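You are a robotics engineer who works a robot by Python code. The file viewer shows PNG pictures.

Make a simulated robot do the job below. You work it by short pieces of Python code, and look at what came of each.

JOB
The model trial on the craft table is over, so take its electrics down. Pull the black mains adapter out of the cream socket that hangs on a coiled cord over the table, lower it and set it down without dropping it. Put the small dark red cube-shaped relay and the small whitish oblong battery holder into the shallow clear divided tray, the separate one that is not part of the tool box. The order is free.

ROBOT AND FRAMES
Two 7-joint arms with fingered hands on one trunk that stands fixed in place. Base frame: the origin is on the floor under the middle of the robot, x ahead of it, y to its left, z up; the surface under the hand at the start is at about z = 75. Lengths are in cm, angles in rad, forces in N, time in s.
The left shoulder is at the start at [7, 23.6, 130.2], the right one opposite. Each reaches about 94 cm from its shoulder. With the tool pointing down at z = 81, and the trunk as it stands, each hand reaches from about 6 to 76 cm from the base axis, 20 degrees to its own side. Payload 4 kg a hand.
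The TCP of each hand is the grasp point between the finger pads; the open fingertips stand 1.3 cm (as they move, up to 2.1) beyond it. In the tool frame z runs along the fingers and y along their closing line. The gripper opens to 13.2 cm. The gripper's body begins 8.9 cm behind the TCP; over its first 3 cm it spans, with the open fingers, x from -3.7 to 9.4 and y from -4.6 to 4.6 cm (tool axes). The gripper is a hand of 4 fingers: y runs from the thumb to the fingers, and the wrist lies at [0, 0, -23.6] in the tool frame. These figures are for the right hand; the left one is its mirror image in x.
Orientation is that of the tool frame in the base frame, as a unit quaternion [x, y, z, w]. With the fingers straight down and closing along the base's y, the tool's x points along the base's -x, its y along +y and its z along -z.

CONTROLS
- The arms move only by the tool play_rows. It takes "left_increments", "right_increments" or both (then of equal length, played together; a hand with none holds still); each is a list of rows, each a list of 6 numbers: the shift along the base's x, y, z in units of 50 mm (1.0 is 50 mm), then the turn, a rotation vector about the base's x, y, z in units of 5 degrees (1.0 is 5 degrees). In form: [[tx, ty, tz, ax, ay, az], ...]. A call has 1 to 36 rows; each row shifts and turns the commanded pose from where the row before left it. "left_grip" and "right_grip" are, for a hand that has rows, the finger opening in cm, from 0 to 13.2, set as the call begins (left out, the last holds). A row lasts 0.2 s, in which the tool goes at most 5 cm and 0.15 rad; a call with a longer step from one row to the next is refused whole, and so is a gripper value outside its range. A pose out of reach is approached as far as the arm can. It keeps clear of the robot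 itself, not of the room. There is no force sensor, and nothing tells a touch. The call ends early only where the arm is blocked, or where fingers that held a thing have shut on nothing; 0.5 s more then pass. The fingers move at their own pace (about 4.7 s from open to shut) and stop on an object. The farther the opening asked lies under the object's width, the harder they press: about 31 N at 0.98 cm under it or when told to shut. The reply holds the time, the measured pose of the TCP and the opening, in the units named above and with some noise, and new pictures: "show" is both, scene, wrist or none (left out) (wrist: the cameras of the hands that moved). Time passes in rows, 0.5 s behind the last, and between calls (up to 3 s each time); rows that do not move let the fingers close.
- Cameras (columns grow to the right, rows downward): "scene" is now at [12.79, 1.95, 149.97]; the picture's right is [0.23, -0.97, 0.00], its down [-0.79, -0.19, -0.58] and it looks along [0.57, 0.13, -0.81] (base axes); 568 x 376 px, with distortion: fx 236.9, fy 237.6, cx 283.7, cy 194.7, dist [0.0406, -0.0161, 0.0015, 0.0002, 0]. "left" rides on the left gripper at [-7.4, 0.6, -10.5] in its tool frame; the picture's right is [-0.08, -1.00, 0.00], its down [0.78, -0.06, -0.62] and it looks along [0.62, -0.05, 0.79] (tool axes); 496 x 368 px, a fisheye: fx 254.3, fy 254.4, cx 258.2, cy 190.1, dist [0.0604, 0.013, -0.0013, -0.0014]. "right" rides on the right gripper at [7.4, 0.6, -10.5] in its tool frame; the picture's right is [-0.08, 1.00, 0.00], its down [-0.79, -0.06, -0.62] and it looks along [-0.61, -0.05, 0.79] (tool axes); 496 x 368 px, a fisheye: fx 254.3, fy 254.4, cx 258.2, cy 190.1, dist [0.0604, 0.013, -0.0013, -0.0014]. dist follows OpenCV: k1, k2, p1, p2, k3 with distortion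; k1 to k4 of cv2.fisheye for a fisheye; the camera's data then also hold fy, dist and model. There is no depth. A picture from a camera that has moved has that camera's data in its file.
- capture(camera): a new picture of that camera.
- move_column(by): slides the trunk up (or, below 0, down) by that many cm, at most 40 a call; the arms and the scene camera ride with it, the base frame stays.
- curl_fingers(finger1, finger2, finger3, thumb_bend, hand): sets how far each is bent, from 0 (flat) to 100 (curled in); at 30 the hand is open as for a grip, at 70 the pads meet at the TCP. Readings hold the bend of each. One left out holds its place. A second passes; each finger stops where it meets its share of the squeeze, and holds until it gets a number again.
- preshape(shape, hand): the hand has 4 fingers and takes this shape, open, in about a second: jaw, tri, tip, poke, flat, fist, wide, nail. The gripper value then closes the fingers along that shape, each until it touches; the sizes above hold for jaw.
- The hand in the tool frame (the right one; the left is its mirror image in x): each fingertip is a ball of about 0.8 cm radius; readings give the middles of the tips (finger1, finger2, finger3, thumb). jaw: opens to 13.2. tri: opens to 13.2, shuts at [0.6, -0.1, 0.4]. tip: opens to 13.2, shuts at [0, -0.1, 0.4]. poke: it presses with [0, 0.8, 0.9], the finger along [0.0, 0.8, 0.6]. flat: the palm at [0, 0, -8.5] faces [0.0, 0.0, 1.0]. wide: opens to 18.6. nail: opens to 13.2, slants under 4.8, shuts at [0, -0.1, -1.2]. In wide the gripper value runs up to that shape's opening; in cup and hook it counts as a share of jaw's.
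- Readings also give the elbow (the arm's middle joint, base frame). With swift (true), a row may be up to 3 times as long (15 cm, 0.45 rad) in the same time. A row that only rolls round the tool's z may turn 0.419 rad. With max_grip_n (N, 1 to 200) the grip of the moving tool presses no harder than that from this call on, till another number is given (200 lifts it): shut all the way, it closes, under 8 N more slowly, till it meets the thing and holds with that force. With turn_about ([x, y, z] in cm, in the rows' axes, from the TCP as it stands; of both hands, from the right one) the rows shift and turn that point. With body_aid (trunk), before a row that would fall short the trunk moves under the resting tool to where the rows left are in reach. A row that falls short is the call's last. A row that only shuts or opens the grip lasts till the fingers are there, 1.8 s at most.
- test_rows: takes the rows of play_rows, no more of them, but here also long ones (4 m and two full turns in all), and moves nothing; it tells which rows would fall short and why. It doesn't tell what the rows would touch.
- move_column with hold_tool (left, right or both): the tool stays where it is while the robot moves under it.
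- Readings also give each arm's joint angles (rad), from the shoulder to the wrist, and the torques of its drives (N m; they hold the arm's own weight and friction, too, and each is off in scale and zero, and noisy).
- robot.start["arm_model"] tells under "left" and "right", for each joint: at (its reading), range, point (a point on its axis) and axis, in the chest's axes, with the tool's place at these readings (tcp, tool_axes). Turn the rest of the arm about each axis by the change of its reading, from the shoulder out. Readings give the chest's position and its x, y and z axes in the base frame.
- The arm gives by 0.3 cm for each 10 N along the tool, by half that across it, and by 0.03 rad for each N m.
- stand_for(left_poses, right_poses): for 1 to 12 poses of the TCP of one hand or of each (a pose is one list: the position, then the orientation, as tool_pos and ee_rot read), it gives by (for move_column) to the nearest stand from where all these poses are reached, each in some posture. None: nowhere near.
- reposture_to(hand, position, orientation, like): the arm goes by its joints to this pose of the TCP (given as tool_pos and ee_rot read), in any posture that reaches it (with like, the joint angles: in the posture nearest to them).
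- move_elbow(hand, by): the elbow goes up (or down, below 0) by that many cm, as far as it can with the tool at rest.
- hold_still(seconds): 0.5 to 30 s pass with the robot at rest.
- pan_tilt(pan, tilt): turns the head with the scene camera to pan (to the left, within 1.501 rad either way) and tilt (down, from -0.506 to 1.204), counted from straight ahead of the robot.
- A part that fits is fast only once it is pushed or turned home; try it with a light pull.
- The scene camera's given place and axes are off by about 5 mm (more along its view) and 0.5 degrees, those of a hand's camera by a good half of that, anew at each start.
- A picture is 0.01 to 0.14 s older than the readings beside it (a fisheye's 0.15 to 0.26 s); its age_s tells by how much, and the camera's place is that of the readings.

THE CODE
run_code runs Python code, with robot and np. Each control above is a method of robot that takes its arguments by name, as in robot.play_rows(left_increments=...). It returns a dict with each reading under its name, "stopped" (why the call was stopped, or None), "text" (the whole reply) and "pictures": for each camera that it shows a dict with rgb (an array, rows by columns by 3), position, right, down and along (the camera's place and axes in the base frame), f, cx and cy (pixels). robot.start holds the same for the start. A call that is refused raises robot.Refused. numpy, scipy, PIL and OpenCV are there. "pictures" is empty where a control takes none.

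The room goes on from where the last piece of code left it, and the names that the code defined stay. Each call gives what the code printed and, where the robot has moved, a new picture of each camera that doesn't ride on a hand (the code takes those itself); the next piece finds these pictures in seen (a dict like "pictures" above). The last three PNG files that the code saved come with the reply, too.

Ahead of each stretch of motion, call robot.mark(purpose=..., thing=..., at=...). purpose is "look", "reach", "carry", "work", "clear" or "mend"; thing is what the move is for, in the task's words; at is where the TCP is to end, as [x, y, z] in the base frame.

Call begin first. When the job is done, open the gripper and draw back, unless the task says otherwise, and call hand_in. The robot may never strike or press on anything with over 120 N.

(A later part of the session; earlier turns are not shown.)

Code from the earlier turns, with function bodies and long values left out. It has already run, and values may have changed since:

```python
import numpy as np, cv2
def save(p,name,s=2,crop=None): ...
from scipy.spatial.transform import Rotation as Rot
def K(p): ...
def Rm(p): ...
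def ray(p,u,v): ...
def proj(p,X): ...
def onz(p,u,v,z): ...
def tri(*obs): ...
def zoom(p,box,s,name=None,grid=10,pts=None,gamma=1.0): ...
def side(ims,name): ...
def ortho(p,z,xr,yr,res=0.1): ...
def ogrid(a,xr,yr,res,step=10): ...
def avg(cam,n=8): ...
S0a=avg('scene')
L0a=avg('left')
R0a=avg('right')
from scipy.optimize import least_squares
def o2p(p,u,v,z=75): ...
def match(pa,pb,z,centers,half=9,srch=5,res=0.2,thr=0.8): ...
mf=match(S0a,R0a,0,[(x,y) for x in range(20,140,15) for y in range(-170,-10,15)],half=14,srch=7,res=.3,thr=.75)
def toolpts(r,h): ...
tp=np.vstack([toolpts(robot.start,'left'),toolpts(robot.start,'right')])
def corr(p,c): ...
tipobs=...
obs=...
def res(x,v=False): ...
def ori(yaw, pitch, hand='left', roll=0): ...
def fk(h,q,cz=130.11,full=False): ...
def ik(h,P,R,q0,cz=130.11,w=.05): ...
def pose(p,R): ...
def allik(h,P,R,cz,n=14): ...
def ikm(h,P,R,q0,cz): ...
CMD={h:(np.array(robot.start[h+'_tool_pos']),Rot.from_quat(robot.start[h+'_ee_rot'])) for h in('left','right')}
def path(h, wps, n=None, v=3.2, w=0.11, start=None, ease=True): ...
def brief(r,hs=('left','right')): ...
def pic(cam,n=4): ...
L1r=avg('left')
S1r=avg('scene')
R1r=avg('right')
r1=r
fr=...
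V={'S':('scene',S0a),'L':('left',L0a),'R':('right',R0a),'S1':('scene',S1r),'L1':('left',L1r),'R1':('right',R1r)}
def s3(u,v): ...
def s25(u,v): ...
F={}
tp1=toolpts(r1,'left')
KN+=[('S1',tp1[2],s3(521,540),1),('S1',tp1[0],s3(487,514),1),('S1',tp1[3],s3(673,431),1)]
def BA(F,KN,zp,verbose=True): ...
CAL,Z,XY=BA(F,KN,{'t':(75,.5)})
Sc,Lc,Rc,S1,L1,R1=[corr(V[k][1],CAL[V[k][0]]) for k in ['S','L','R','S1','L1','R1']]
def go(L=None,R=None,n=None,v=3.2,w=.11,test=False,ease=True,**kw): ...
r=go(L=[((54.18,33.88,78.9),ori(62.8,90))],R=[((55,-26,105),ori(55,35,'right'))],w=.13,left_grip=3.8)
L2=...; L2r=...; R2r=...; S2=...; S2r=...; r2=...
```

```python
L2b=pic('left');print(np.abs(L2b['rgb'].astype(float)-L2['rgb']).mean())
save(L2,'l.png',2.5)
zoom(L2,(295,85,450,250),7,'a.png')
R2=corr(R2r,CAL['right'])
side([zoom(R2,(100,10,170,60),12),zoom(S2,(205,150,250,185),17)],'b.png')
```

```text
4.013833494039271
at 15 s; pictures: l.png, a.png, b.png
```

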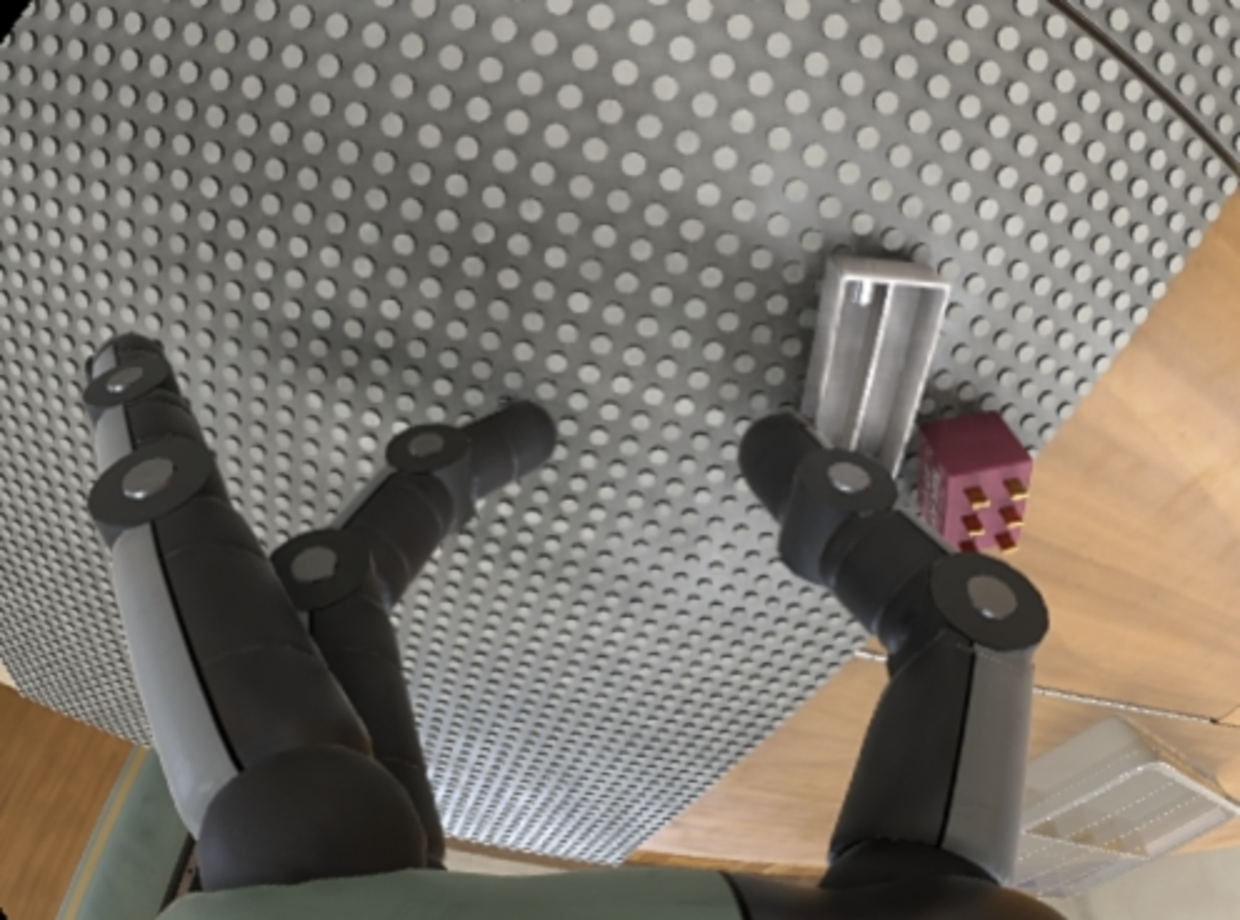

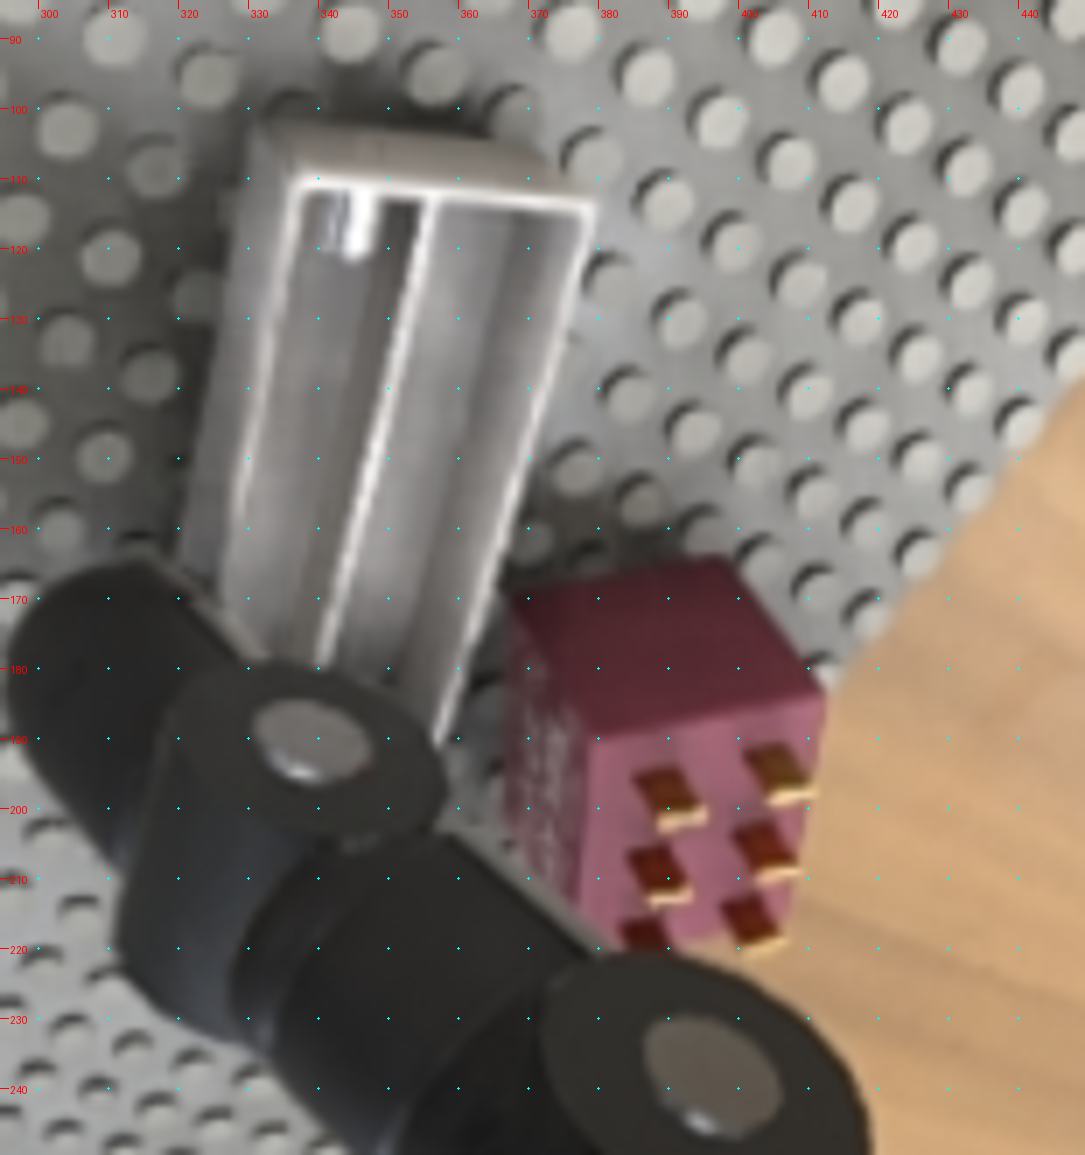

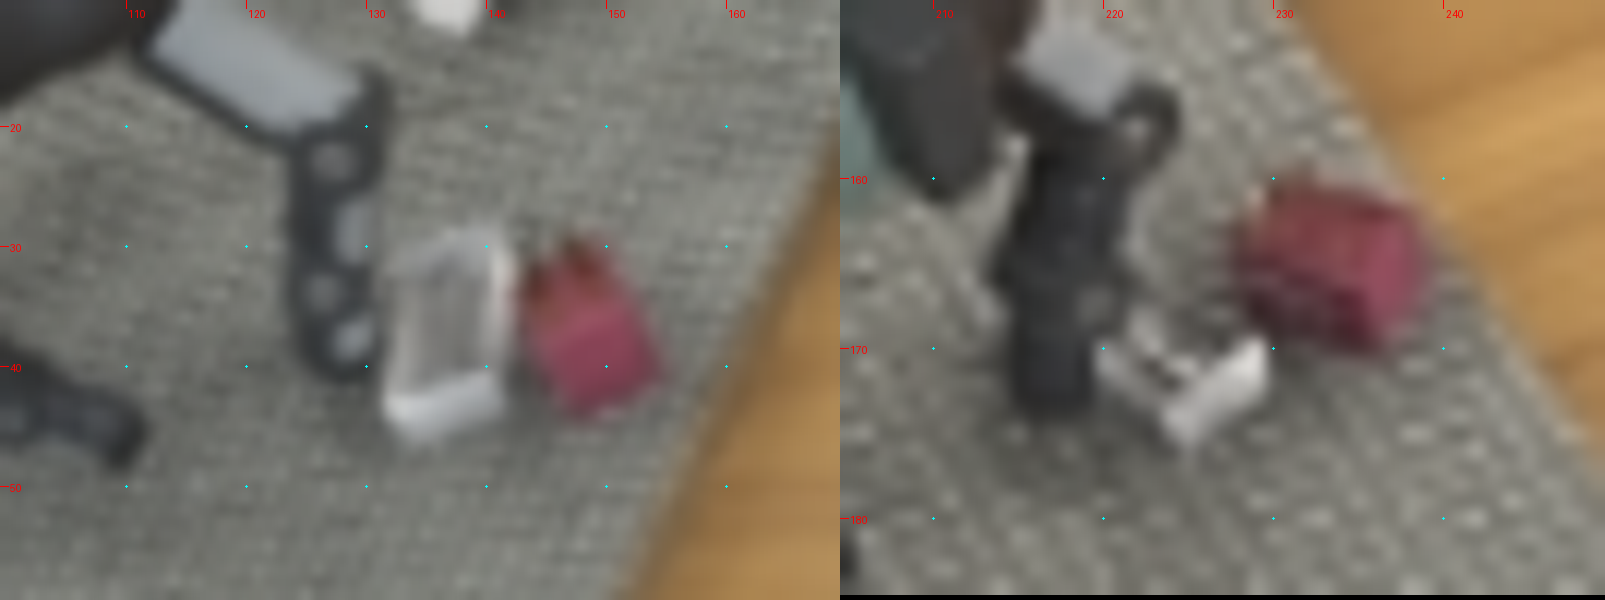

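```python
def pitchz(p,xr,yr,z=76.5,res=.03):
    a=ortho(p,z,xr,yr,res);g=cv2.cvtColor(a,cv2.COLOR_RGB2GRAY).astype(float);g-=cv2.GaussianBlur(g,(0,0),15)
    g*=np.outer(np.hanning(g.shape[0]),np.hanning(g.shape[1]));Fq=np.abs(np.fft.fft2(g,(4096,4096)));fr=np.fft.fftfreq(4096,res);o=[]
    for sx in (1,-1):
        M=Fq*(np.outer(fr>0.5,sx*fr>0.5));i,j=np.unravel_index(M.argmax(),M.shape);pt=1/np.hypot(fr[i],fr[j]);o.append(round(p['position'][2]-(p['position'][2]-z)*.8/pt,2))
    return o
print('mat z',pitchz(L2,(47,59),(38,45),res=.06))
print('holder top',[onz(L2,*uv,77.9).round(2) for uv in[(336.3,109.3),(380,113.3),(357.8,190),(326.8,160)]])
print('holder bottom',[onz(L2,*uv,76.6).round(2) for uv in[(330.3,101.8),(370,105)]])
print('near end',tri((R2,131.7,43.3),(S2,224.5,173.8)),tri((R2,141.3,40),(S2,229.3,169.3)))
print('relay top',tri((L2,378.7,190),(L1,340.3,121.3)),tri((L2,412.5,183),(L1,364,116.7)),[onz(L2,*uv,78.6).round(2) for uv in[(378.7,190),(412.5,183),(407,216)]])
print('relay bottom',[onz(L2,*uv,76.6).round(2) for uv in[(367,169.3),(398,163.8)]])
def intool(p,r,h,u,v,x):
    o,d=ray(p,u,v);R=Rot.from_quat(r[h+'_ee_rot']);o=R.inv().apply(o-np.array(r[h+'_tool_pos']));d=R.inv().apply(d);return (o+d*(x-o[0])/d[0]).round(2)
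for n,uv,x in [('f2 dip',(426,444),-.95),('f2 pip',(314,563),-1.05),('th dip',(847,477),-1.05),('th pip',(993,597),-1.15),('f2 dip out',(386,452),-.9),('th dip out',(896,488),-1),('th pip out',(1047,615),-1.1),('f2 pip out',(271,565),-1)]:
    print(n,intool(L2,r2,'left',*s25(*uv),x))
for n,uv,x in [('open f2 dip',(276,453),-.95),('open th dip',(1007,489),-1.05),('open th pip',(1016,605),-1.15),('f1 flat dip',(120,380),-3.25),('f1 flat pip',(143,480),-3.35)]:
    print(n,intool(L1,r1,'left',*s25(*uv),x))
zoom(R2,(180,50,364,182),9,'a.png')
zoom(L2,(400,275,496,368),10,'b.png')
```

```text
mat z [np.float64(76.48), np.float64(76.54)]
holder top [array([59.16, 35.77, 77.9 ]), array([61.29, 34.82, 77.9 ]), array([59.31, 30.39, 77.9 ]), array([57.99, 33.15, 77.9 ])]
holder bottom [array([59.18, 35.7 , 76.6 ]), array([61.26, 34.8 , 76.6 ])]
near end (array([56.73, 30.2 , 77.41]), [0.57, 0.57]) (array([59.18, 29.6 , 77.03]), [0.55, 0.55])
relay top (array([60.41, 30.36, 78.44]), [0.03, 0.03]) (array([62.55, 30.08, 78.5 ]), [0.04, 0.04]) [array([60.39, 30.53, 78.6 ]), array([62.54, 30.19, 78.6 ]), array([62.15, 27.45, 78.6 ])]
relay bottom [array([60.39, 30.63, 76.6 ]), array([62.51, 30.25, 76.6 ])]
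f2 dip [-0.95  3.9  -1.18]
f2 pip [-1.05  4.76 -4.44]
th dip [-1.05 -3.83 -1.52]
th pip [-1.15 -5.53 -4.52]
f2 dip out [-0.9   4.61 -1.43]
th dip out [-1.   -4.78 -1.69]
th pip out [-1.1  -6.46 -4.86]
f2 pip out [-1.    5.47 -4.52]
open f2 dip [-0.95  6.8  -1.7 ]
open th dip [-1.05 -7.35 -1.58]
open th pip [-1.15 -5.93 -4.72]
f1 flat dip [-3.25  8.53 -3.01]
f1 flat pip [-3.35  6.14 -5.5 ]
at 15 s; pictures: a.png, b.png
```

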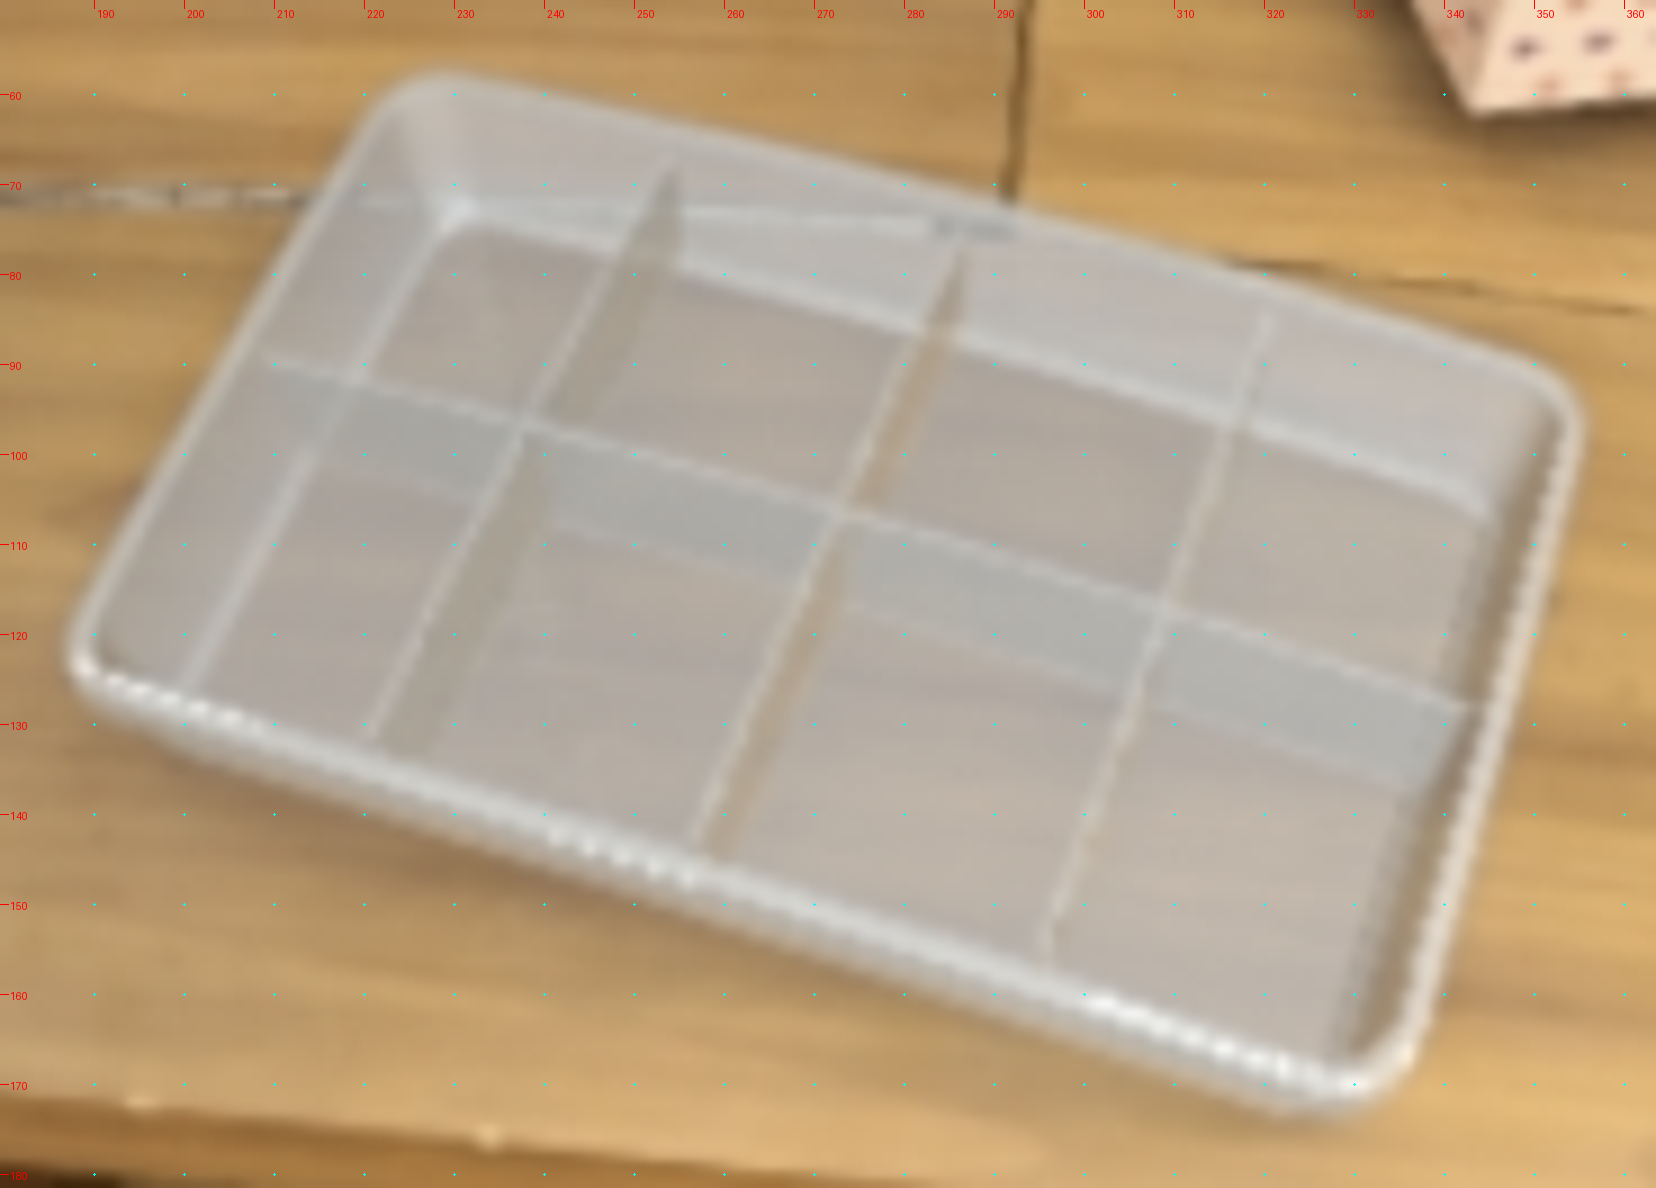

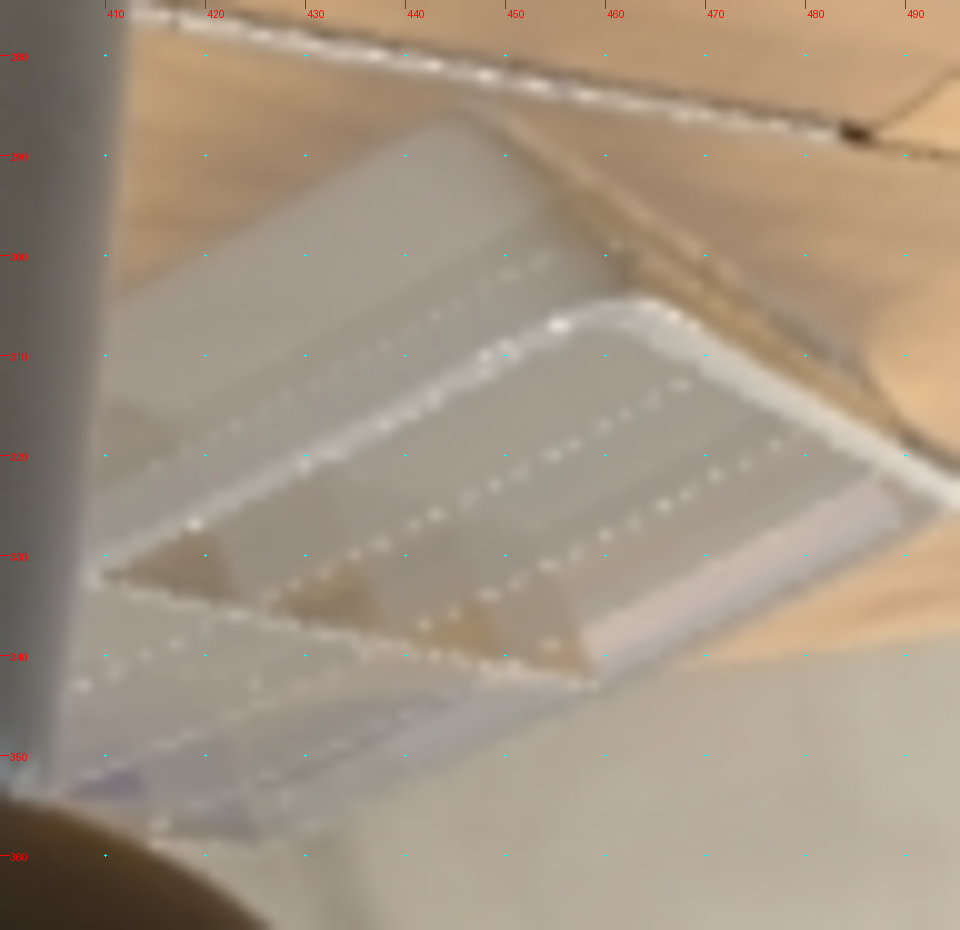

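```python
V.update({'R2':('right',R2r),'L2':('left',L2r),'S2':('scene',S2r)})
F['d1'][1]['R2']=(238,96.7);F['d2'][1]['R2']=(272.7,106.3);F['d3'][1]['R2']=(309,117.3);F['d4'][1]['R2']=(254.3,66.5);F['d5'][1]['R2']=(286,75.5)
F['r1'][1]['R2']=(226.5,58.3);F['r2'][1]['R2']=(354.3,93);F['r3'][1]['R2']=(332.5,170);F['r4'][1]['R2']=(188,123.5);F['r1'][1]['L2']=(462,305.3)
F['fl'][1]['R2']=(345,106.5);F['matc'][1]['R2']=s25(287,401);F['Tj'][1]['R2']=s25(742,36)
F['d6']=('d',dict(R2=(208.5,89.3),R1=(296.5,141.7),L2=(408.5,332.3)))
F['d7']=('d',dict(R2=(344.5,128.6),R1=(193,204.3),S1=(389.8,154.5),L2=(459,343)))
F['y1']=('y',dict(L2=(378.7,190),L1=(340.3,121.3)));F['y2']=('y',dict(L2=(412.5,183),L1=(364,116.7)))
F['y3']=('y',dict(L1=(342.3,148.7),L=(369,9.5),R2=(145.3,37.2)))
F['seam']=('t',dict(L2=(485,287.8),L1=s25(1157,611),R1=(275.5,194.8),R2=(284.5,74.5)))
tp2=toolpts(r2,'left')
KN+=[('R2',tp2[3],(127.8,38.3),1),('R2',tp2[1],(109,45.3),1),('S2',tp2[3],(217,171.5),1),('S2',tp2[1],(202.8,182.3),1),('S2',tp2[2],(184.3,198.7),1),('L2',tp2[1],(207.5,174.5),2.5),('L2',tp2[3],(310.5,180.5),2.5)]
def BA2(F,KN,zp,verbose=True):
    lev=sorted({l for l,_ in F.values()}-{'f'});names=list(F);nl=len(lev);vs=list(V);nv=len(vs)
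    z0=dict(t=75,m=76.5,b=76.3,h=78,r=79.5,d=79,fl=75.3);X0=[]
    for n in names:
        l,o=F[n];k=list(o)[0];X0.append(onz(corr(V[k][1],CAL[V[k][0]]),*o[k],0 if l=='f' else z0.get(l,77))[:2])
    idx={k:[i for i,n in enumerate(names) if k in F[n][1]] for k in vs};UV={k:np.array([F[names[i]][1][k] for i in idx[k]]).reshape(-1,2) for k in vs}
    def res(x,v=False):
        C={k:x[6*i:6*i+6] for i,k in enumerate(['scene','left','right'])};Z=dict(zip(lev,x[18:18+nl]));Z['f']=0
        D=x[18+nl:18+nl+6*nv].reshape(-1,6);X=np.c_[x[18+nl+6*nv:].reshape(-1,2),[Z[F[n][0]] for n in names]]
        P={k:corr(V[k][1],C[V[k][0]]+d) for k,d in zip(vs,D)};r=list((D/np.array([.07]*3+[.0015]*3)).ravel())
        for k in C:
            s=1 if k=='scene' else .6; r+=list(C[k][:3]/(np.array([.5,.5,.8])*s))+list(C[k][3:]/(.009*s))
        for k,Xk,uv,sg in KN:
            e=proj(P[k],Xk)[0]-uv;r+=list(e/sg)
            if v and np.abs(e).max()>sg:print('known',k,e.round(1))
        for k in vs:
            if not idx[k]: continue
            e=proj(P[k],X[idx[k]])-UV[k];r+=list((e/.6).ravel())
            if v:
                for i,ee in zip(idx[k],e):
                    if np.abs(ee).max()>1.1:print(names[i],k,ee.round(1))
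        for l,(z,s) in zp.items(): r.append((Z[l]-z)/s)
        return (P,X) if v else np.array(r)
    sol=least_squares(res,np.r_[CAL['scene'],CAL['left'],CAL['right'],[z0.get(l,77) for l in lev],np.zeros(6*nv),np.ravel(X0)],x_scale='jac',loss='soft_l1',max_nfev=60)
    P,X=res(sol.x,True)
    C={n:sol.x[6*i:6*i+6] for i,n in enumerate(['scene','left','right'])};Z=dict(zip(lev,sol.x[18:18+nl].round(2).tolist()))
    return C,Z,{n:xy.round(2) for n,xy in zip(names,X) if F[n][0]!='f'},P
CAL,Z,XY,PV=BA2(F,KN,{'t':(75,.5),'m':(76.4,.15)});print({k:v.round(4).tolist() for k,v in CAL.items()},Z,{k:v.tolist() for k,v in XY.items()})
L2=PV['L2'];R2=PV['R2']
print('mat z',pitchz(L2,(47,59),(38,45),res=.06),pitchz(PV['L1'],(42,58),(37,50),res=.06))
print('holder top',[onz(L2,*uv,Z['h']).round(2) for uv in[(336.3,109.3),(380,113.3),(357.8,190),(326.8,160)]])
print('relay top',[onz(L2,*uv,Z['y']).round(2) for uv in[(378.7,190),(412.5,183),(407,216)]])
print('divider foot',[proj(R2,[*XY['d1'][:2],z]).round(1) for z in(75,75.3,75.6)])
xr=(52,88);yr=(-28,12)
side([ogrid(ortho(R2,Z['d'],xr,yr,.045),xr,yr,.045,5),ogrid(ortho(PV['R'],Z['d'],xr,yr,.045),xr,yr,.045,5)],'a.png')
```

```text
known S [0.  1.1]
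known S [-0.5 -1.2]
known R2 [ 1.  -0.2]
Tj R1 [-1.5  0.3]
d6 R2 [ 1.1 -0.3]
y3 R2 [-0.4  1.9]
d7 L2 [1.6 0.3]
{'scene': [-0.1147, 0.0948, 0.8164, -0.0026, 0.0144, 0.0053], 'left': [0.092, -0.2516, -0.036, 0.0032, -0.0026, 0.0044], 'right': [0.323, 0.0258, 0.0019, -0.0065, 0.0002, 0.0019]} {'b': 76.18, 'd': 78.66, 'fl': 75.27, 'h': 77.71, 'm': 76.01, 'r': 78.89, 't': 75.02, 'y': 78.63} {'Tj': [94.94, 12.4, 75.02], 'knot': [53.45, 94.85, 75.02], 'matc': [39.39, 3.86, 76.01], 'bk': [38.87, 61.92, 76.18], 'bc': [38.23, 66.08, 76.18], 'h1': [54.24, 36.88, 77.71], 'h2': [56.37, 35.82, 77.71], 'h3': [53.77, 30.81, 77.71], 'h4': [51.66, 31.92, 77.71], 'r1': [70.13, 6.52, 78.89], 'r2': [83.74, -16.29, 78.89], 'r3': [69.49, -24.78, 78.89], 'r4': [55.74, -2.14, 78.89], 'd1': [66.11, -3.16, 78.66], 'd2': [69.71, -9.11, 78.66], 'd3': [73.23, -14.96, 78.66], 'd4': [72.84, 0.79, 78.66], 'd5': [76.38, -4.98, 78.66], 'fl': [82.66, -16.01, 75.27], 'd6': [63.07, 2.01, 78.66], 'd7': [76.64, -20.55, 78.66], 'y1': [60.14, 30.49, 78.63], 'y2': [62.25, 30.14, 78.63], 'y3': [59.69, 27.77, 78.63], 'seam': [78.47, -2.23, 75.02]}
mat z [np.float64(76.42), np.float64(76.45)] [np.float64(76.42), np.float64(76.47)]
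holder top [array([58.99, 35.59, 77.71]), array([61.13, 34.62, 77.71]), array([59.09, 30.16, 77.71]), array([57.79, 32.95, 77.71])]
relay top [array([60.13, 30.5 , 78.63]), array([62.25, 30.15, 78.63]), array([61.85, 27.44, 78.63])]
divider foot [array([[240.1, 107.5]]), array([[239.9, 106.6]]), array([[239.7, 105.7]])]
at 15 s; pictures: a.png
```

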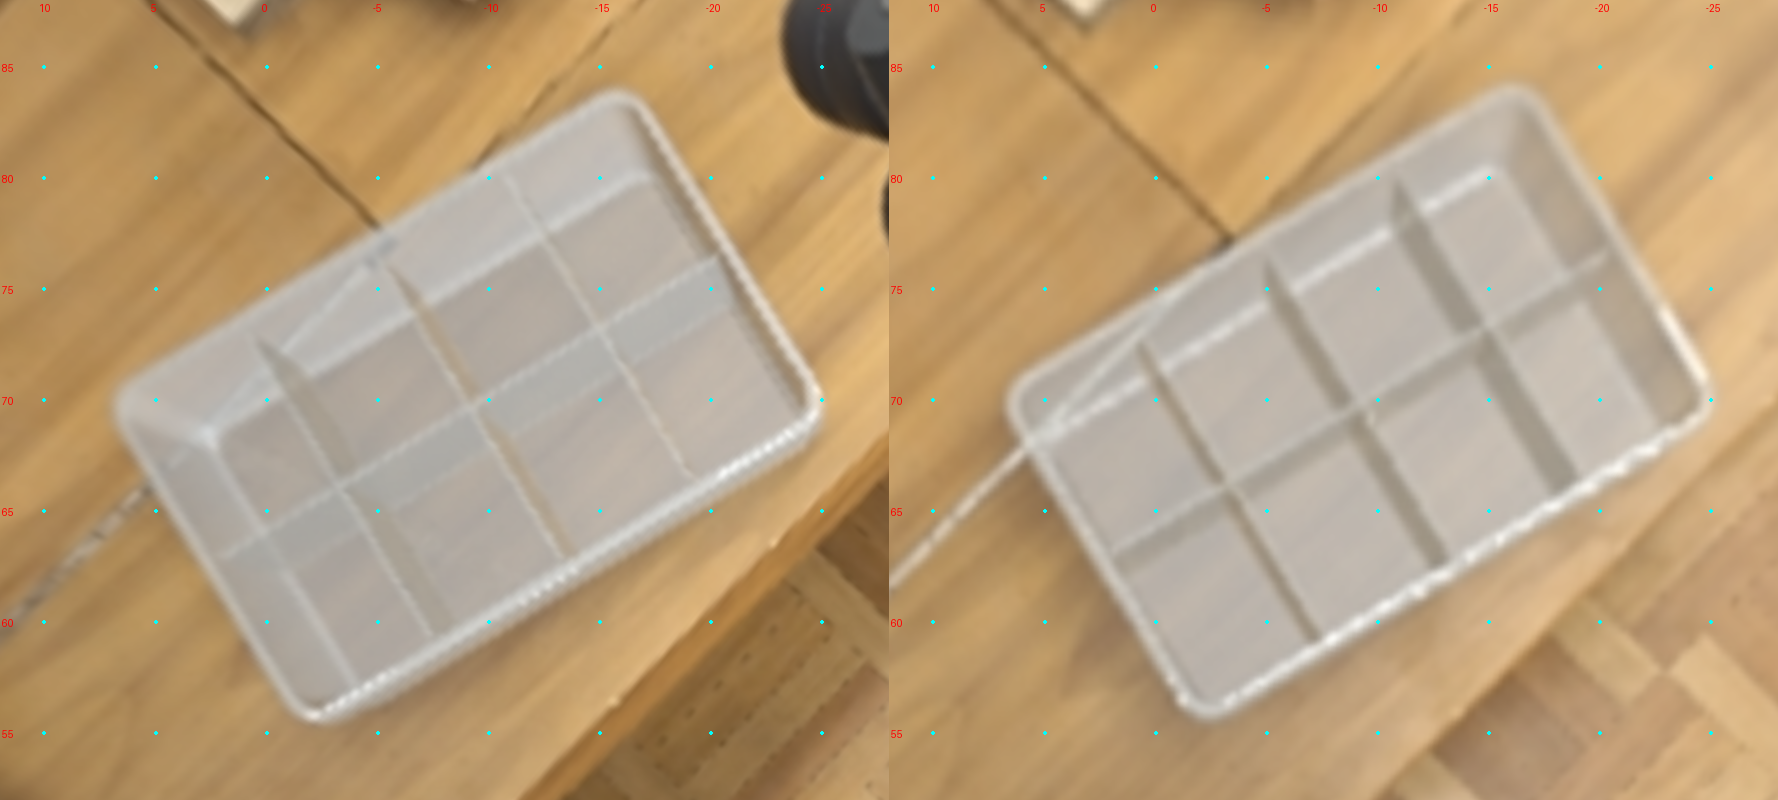

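```python
U=(XY['d4']-XY['d1'])[:2];Vv=(XY['d3']-XY['d1'])[:2];Vv/=np.linalg.norm(Vv);U=np.array([-Vv[1],Vv[0]]);print(U,Vv,np.degrees(np.arctan2(U[1],U[0])))
cellC=(XY['d1'][:2]+XY['d2'][:2])/2-4.15*U;cellA=XY['d1'][:2]-4.15*U-3.2*Vv;print(cellC,cellA)
q=np.array(r2['left_joint angles'])
for P,R in [((59,33,78),ori(65.5,102)),((*cellC,84),ori(121,102)),((*cellC,78.5),ori(121,102)),((*cellA,78.5),ori(121,90))]:
    q,e,m=ikm('left',P,R,q,115.7);print(q.round(2),e,m)
robot.mark(purpose='mend',thing='battery holder',at=[58.98,33.0,77.95])
r=go(L=[((54.7,33.8,80.4),ori(63.2,92)),((58.4,33.1,80.6),ori(65.2,100)),((58.98,33.0,79.4),ori(65.5,102)),((58.98,33.0,77.95),ori(65.5,102))],v=1.2,w=.05)
if r:
    L3=pic('left');r3=r
    zoom(L3,(150,90,390,270),5,'l.png',pts=proj(L3,toolpts(r,'left')))
    side([zoom(pic('right'),(105,10,175,60),12),zoom(pic('scene'),(195,135,255,190),11)],'b.png')
```

```text
[0.8562098  0.51662828] [ 0.51662828 -0.8562098 ] 31.10635399651954
[64.35672934 -8.27900738] [60.90351883 -2.56413603]
[ 1.75  0.71 -2.17  1.26 -1.11  0.48 -1.42] 0.0 0.35
[ 1.76 -0.1  -2.05  1.01 -1.02  0.39  0.19] 0.0 0.3
[ 1.64 -0.11 -2.02  0.93 -1.02  0.3   0.12] 0.0 0.29
[ 1.72 -0.12 -2.16  1.01 -1.11  0.44  0.16] 0.0 0.28
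left err [ 0.17 -0.04  0.11] [-0.004  0.    -0.002]
t 16.9 stopped None chest [0.4, -0.06, 115.7]
left [59.15, 32.96, 78.06] [-0.537, 0.837, -0.058, -0.089] gap 3.89 bend [0.0, 59.0, 0.0, 58.0] 
  tips [[-2.3, 10.31, -1.32], [0.04, 2.61, 0.57], [2.3, 10.32, -1.32], [0.0, -2.88, 0.26]] 
  q [1.744, 0.723, -2.152, 1.264, -1.127, 0.469, -1.431] tau [23.41, -2.22, 7.43, -2.23, 0.11, 0.08, 0.09] elbow [34.9, 44.64, 118.75]
at 17 s; pictures: scene, l.png, b.png
```

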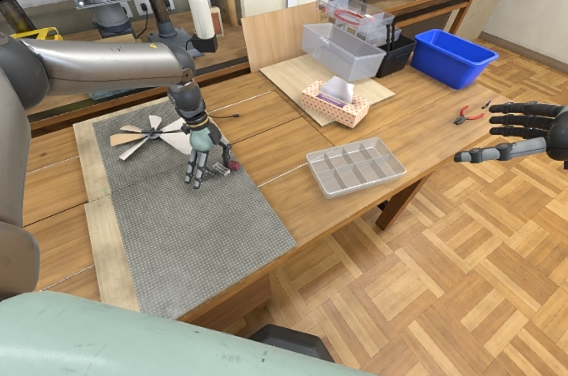

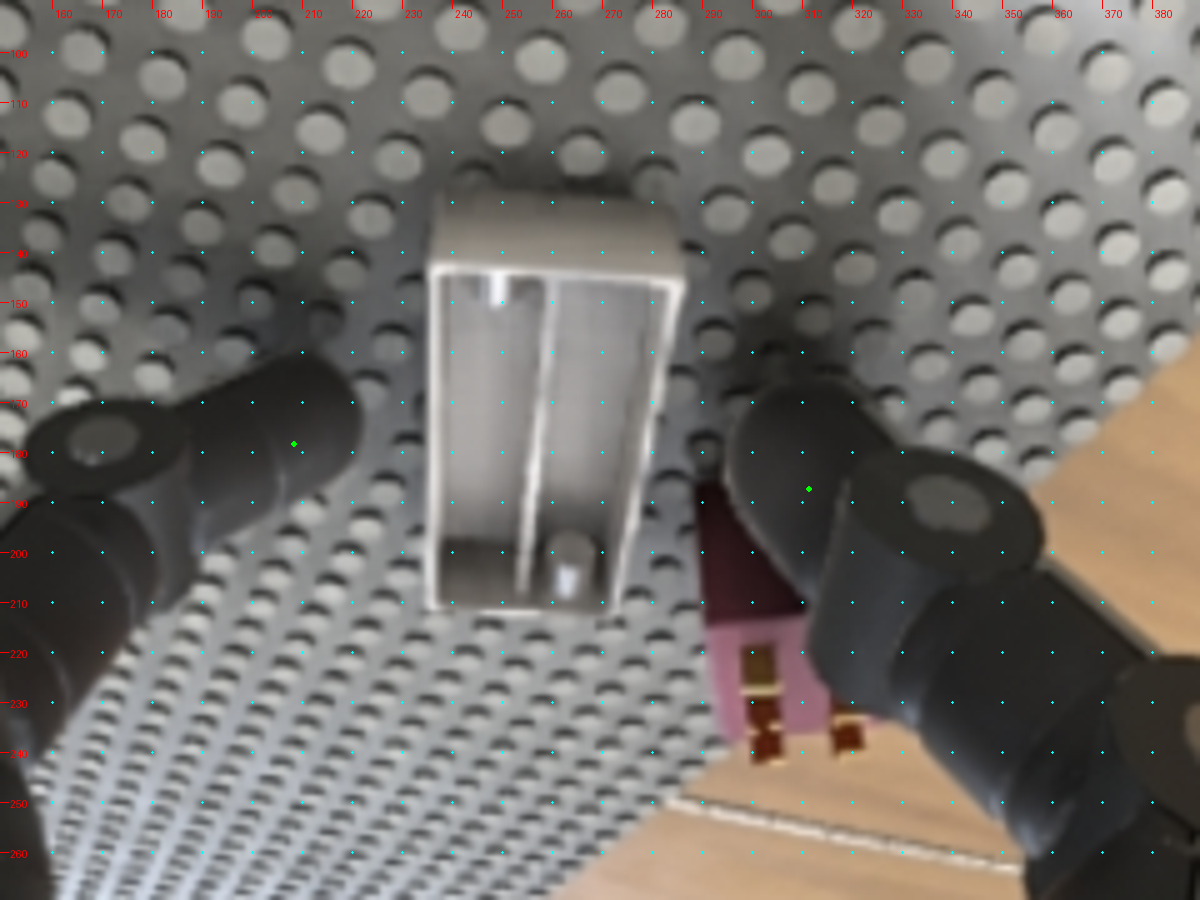

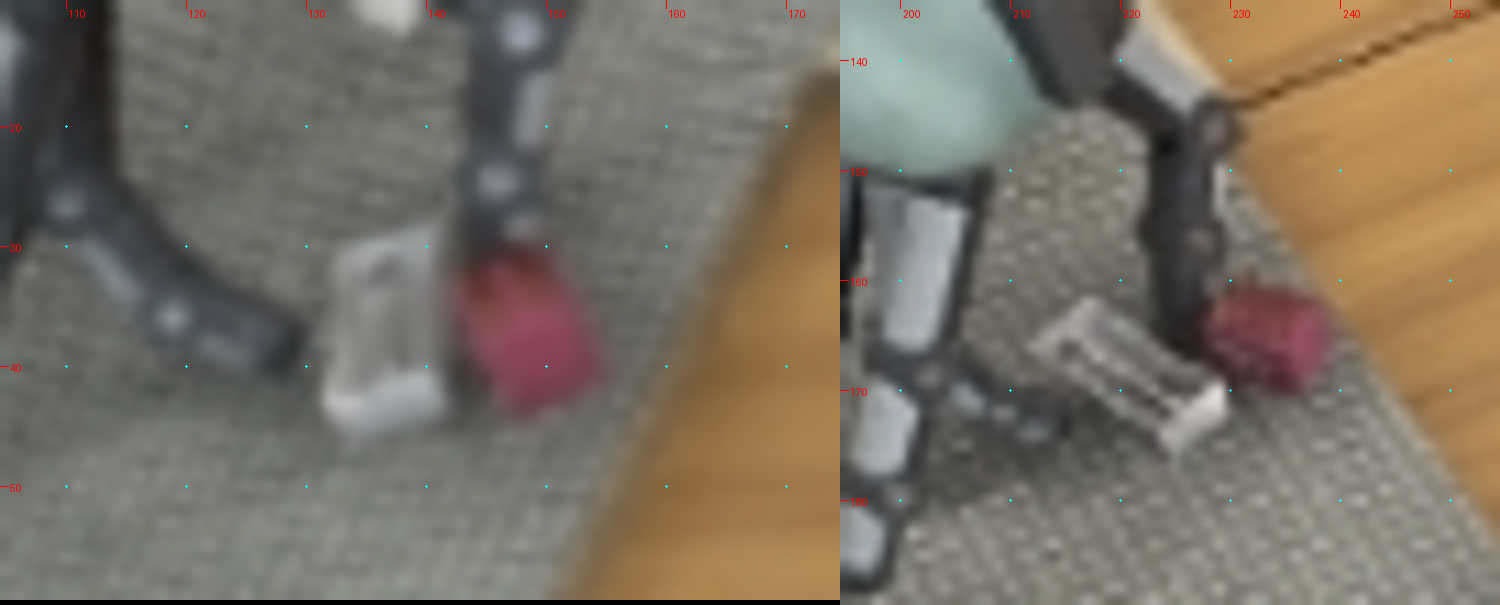

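```python
print('mat z',pitchz(L3,(54,64),(37,44),res=.06))
robot.mark(purpose='reach',thing='battery holder',at=[58.98,33.0,77.8])
r=go(L=[((58.98,33.0,77.78),ori(65.5,102))],n=5,left_grip=1.2,max_grip_n=8)
L4=pic('left');r4=r
zoom(L4,(150,90,390,270),5,'l.png',pts=proj(L4,toolpts(r,'left')))
side([zoom(pic('right'),(105,10,175,60),12),zoom(pic('scene'),(195,135,255,190),11)],'b.png')
```

```text
mat z [np.float64(76.3), np.float64(76.37)]
left err [0.06 0.   0.32] [-0.004 -0.003 -0.005]
t 18.7 stopped None chest [0.34, -0.09, 115.7]
left [59.04, 33.0, 78.1] [-0.536, 0.838, -0.059, -0.088] gap 2.19 bend [17.0, 65.0, 17.0, 63.0] 
  tips [[-2.27, 8.64, 0.12], [0.0, 1.72, 0.5], [2.32, 8.61, 0.05], [0.0, -2.04, 0.29]] 
  q [1.744, 0.73, -2.15, 1.269, -1.122, 0.464, -1.431] tau [20.44, -1.18, 5.97, -2.49, -0.12, -0.11, 0.02] elbow [34.19, 44.73, 119.01]
at 19 s; pictures: scene, l.png, b.png
```

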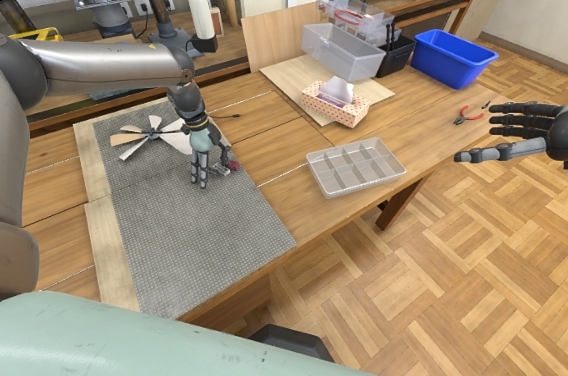

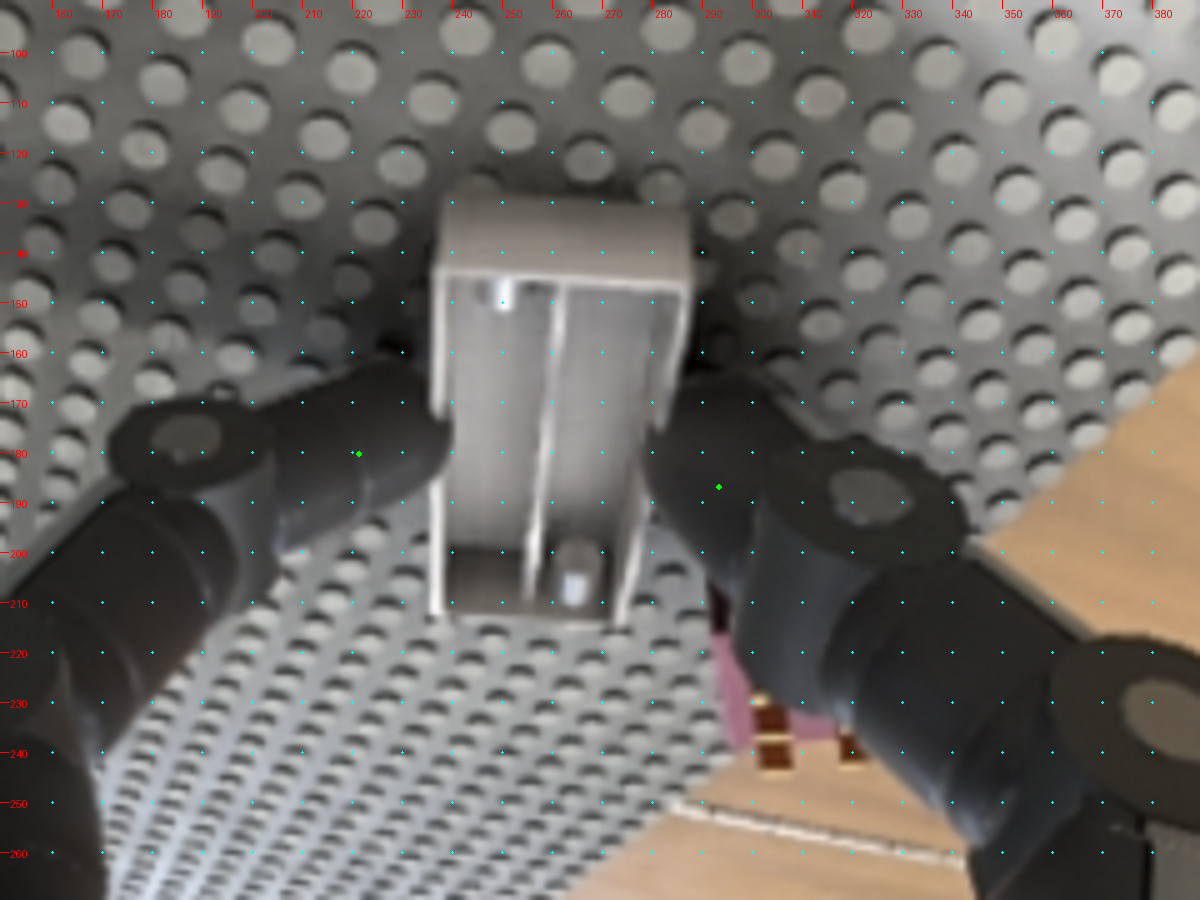

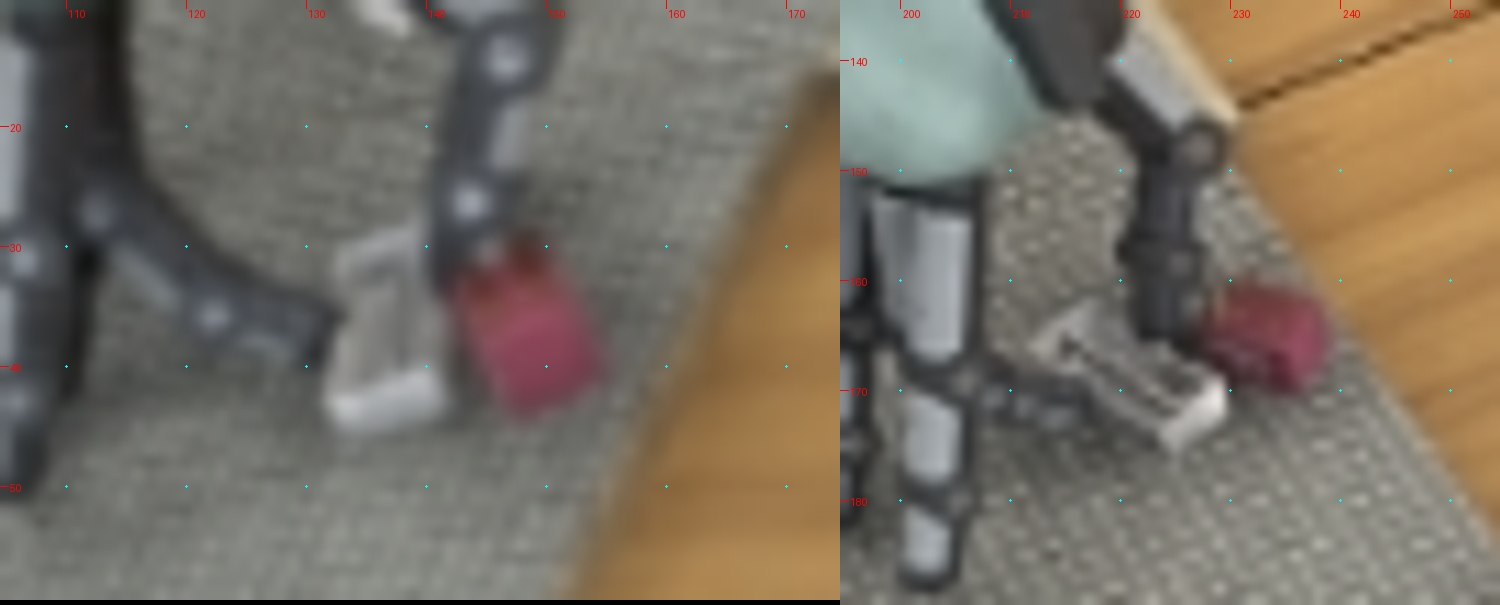

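```python
robot.mark(purpose='carry',thing='battery holder',at=[64.3,-8.1,78.6])
r=go(L=[((58.9,33.0,82.0),ori(65.5,102))],n=5)
L5=pic('left');d=np.abs(L5['rgb'][135:210,240:275].astype(float)-L4['rgb'][135:210,240:275]).mean()
cc=np.corrcoef(L5['rgb'][135:210,240:275].ravel(),L4['rgb'][135:210,240:275].ravel())[0,1];print(d,cc)
zoom(L5,(150,90,390,270),4,'a.png')
if 1.9<r['left_finger_gap']<2.5 and cc>.6:
    r=go(L=[((61.5,12,83),ori(96,102)),((64.2,-8.05,82.3),ori(121,102))],v=3.2)
    if r:
        L6=pic('left');r6=r;save(L6,'l.png',2.5);R6=pic('right');S6=pic('scene')
        side([zoom(R6,(170,20,370,182),5),zoom(S6,(295,100,415,210),7)],'b.png')
```

```text
left err [-0.06 -0.05  0.1 ] [-0.003 -0.002 -0.002]
t 20.0 stopped None chest [0.44, -0.11, 116.04]
left [58.84, 32.95, 82.1] [-0.537, 0.837, -0.058, -0.088] gap 2.14 bend [17.0, 65.0, 17.0, 63.0] 
  tips [[-2.27, 8.64, 0.12], [0.0, 1.72, 0.5], [2.32, 8.61, 0.05], [0.0, -2.04, 0.29]] 
  q [1.826, 0.745, -2.155, 1.319, -1.178, 0.489, -1.415] tau [22.37, -3.35, 7.46, -2.19, 0.0, 0.26, 0.1] elbow [33.79, 45.18, 121.2]
6.317714285714286 0.9584679698398391
left err [ 0.13 -0.11  0.03] [-0.002  0.001 -0.003]
t 23.6 stopped None chest [0.48, -0.21, 116.0]
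left [64.33, -8.16, 82.33] [0.865, -0.491, 0.091, 0.053] gap 2.14 bend [17.0, 65.0, 17.0, 63.0] 
  tips [[-2.27, 8.64, 0.12], [0.0, 1.72, 0.5], [2.32, 8.61, 0.05], [0.0, -2.04, 0.29]] 
  q [1.616, -0.056, -1.789, 0.953, -1.201, 0.162, 0.019] tau [25.33, -0.57, 7.04, -1.11, 0.63, -0.08, 0.04] elbow [41.55, 18.36, 116.93]
at 24 s; pictures: scene, a.png, l.png, b.png
```

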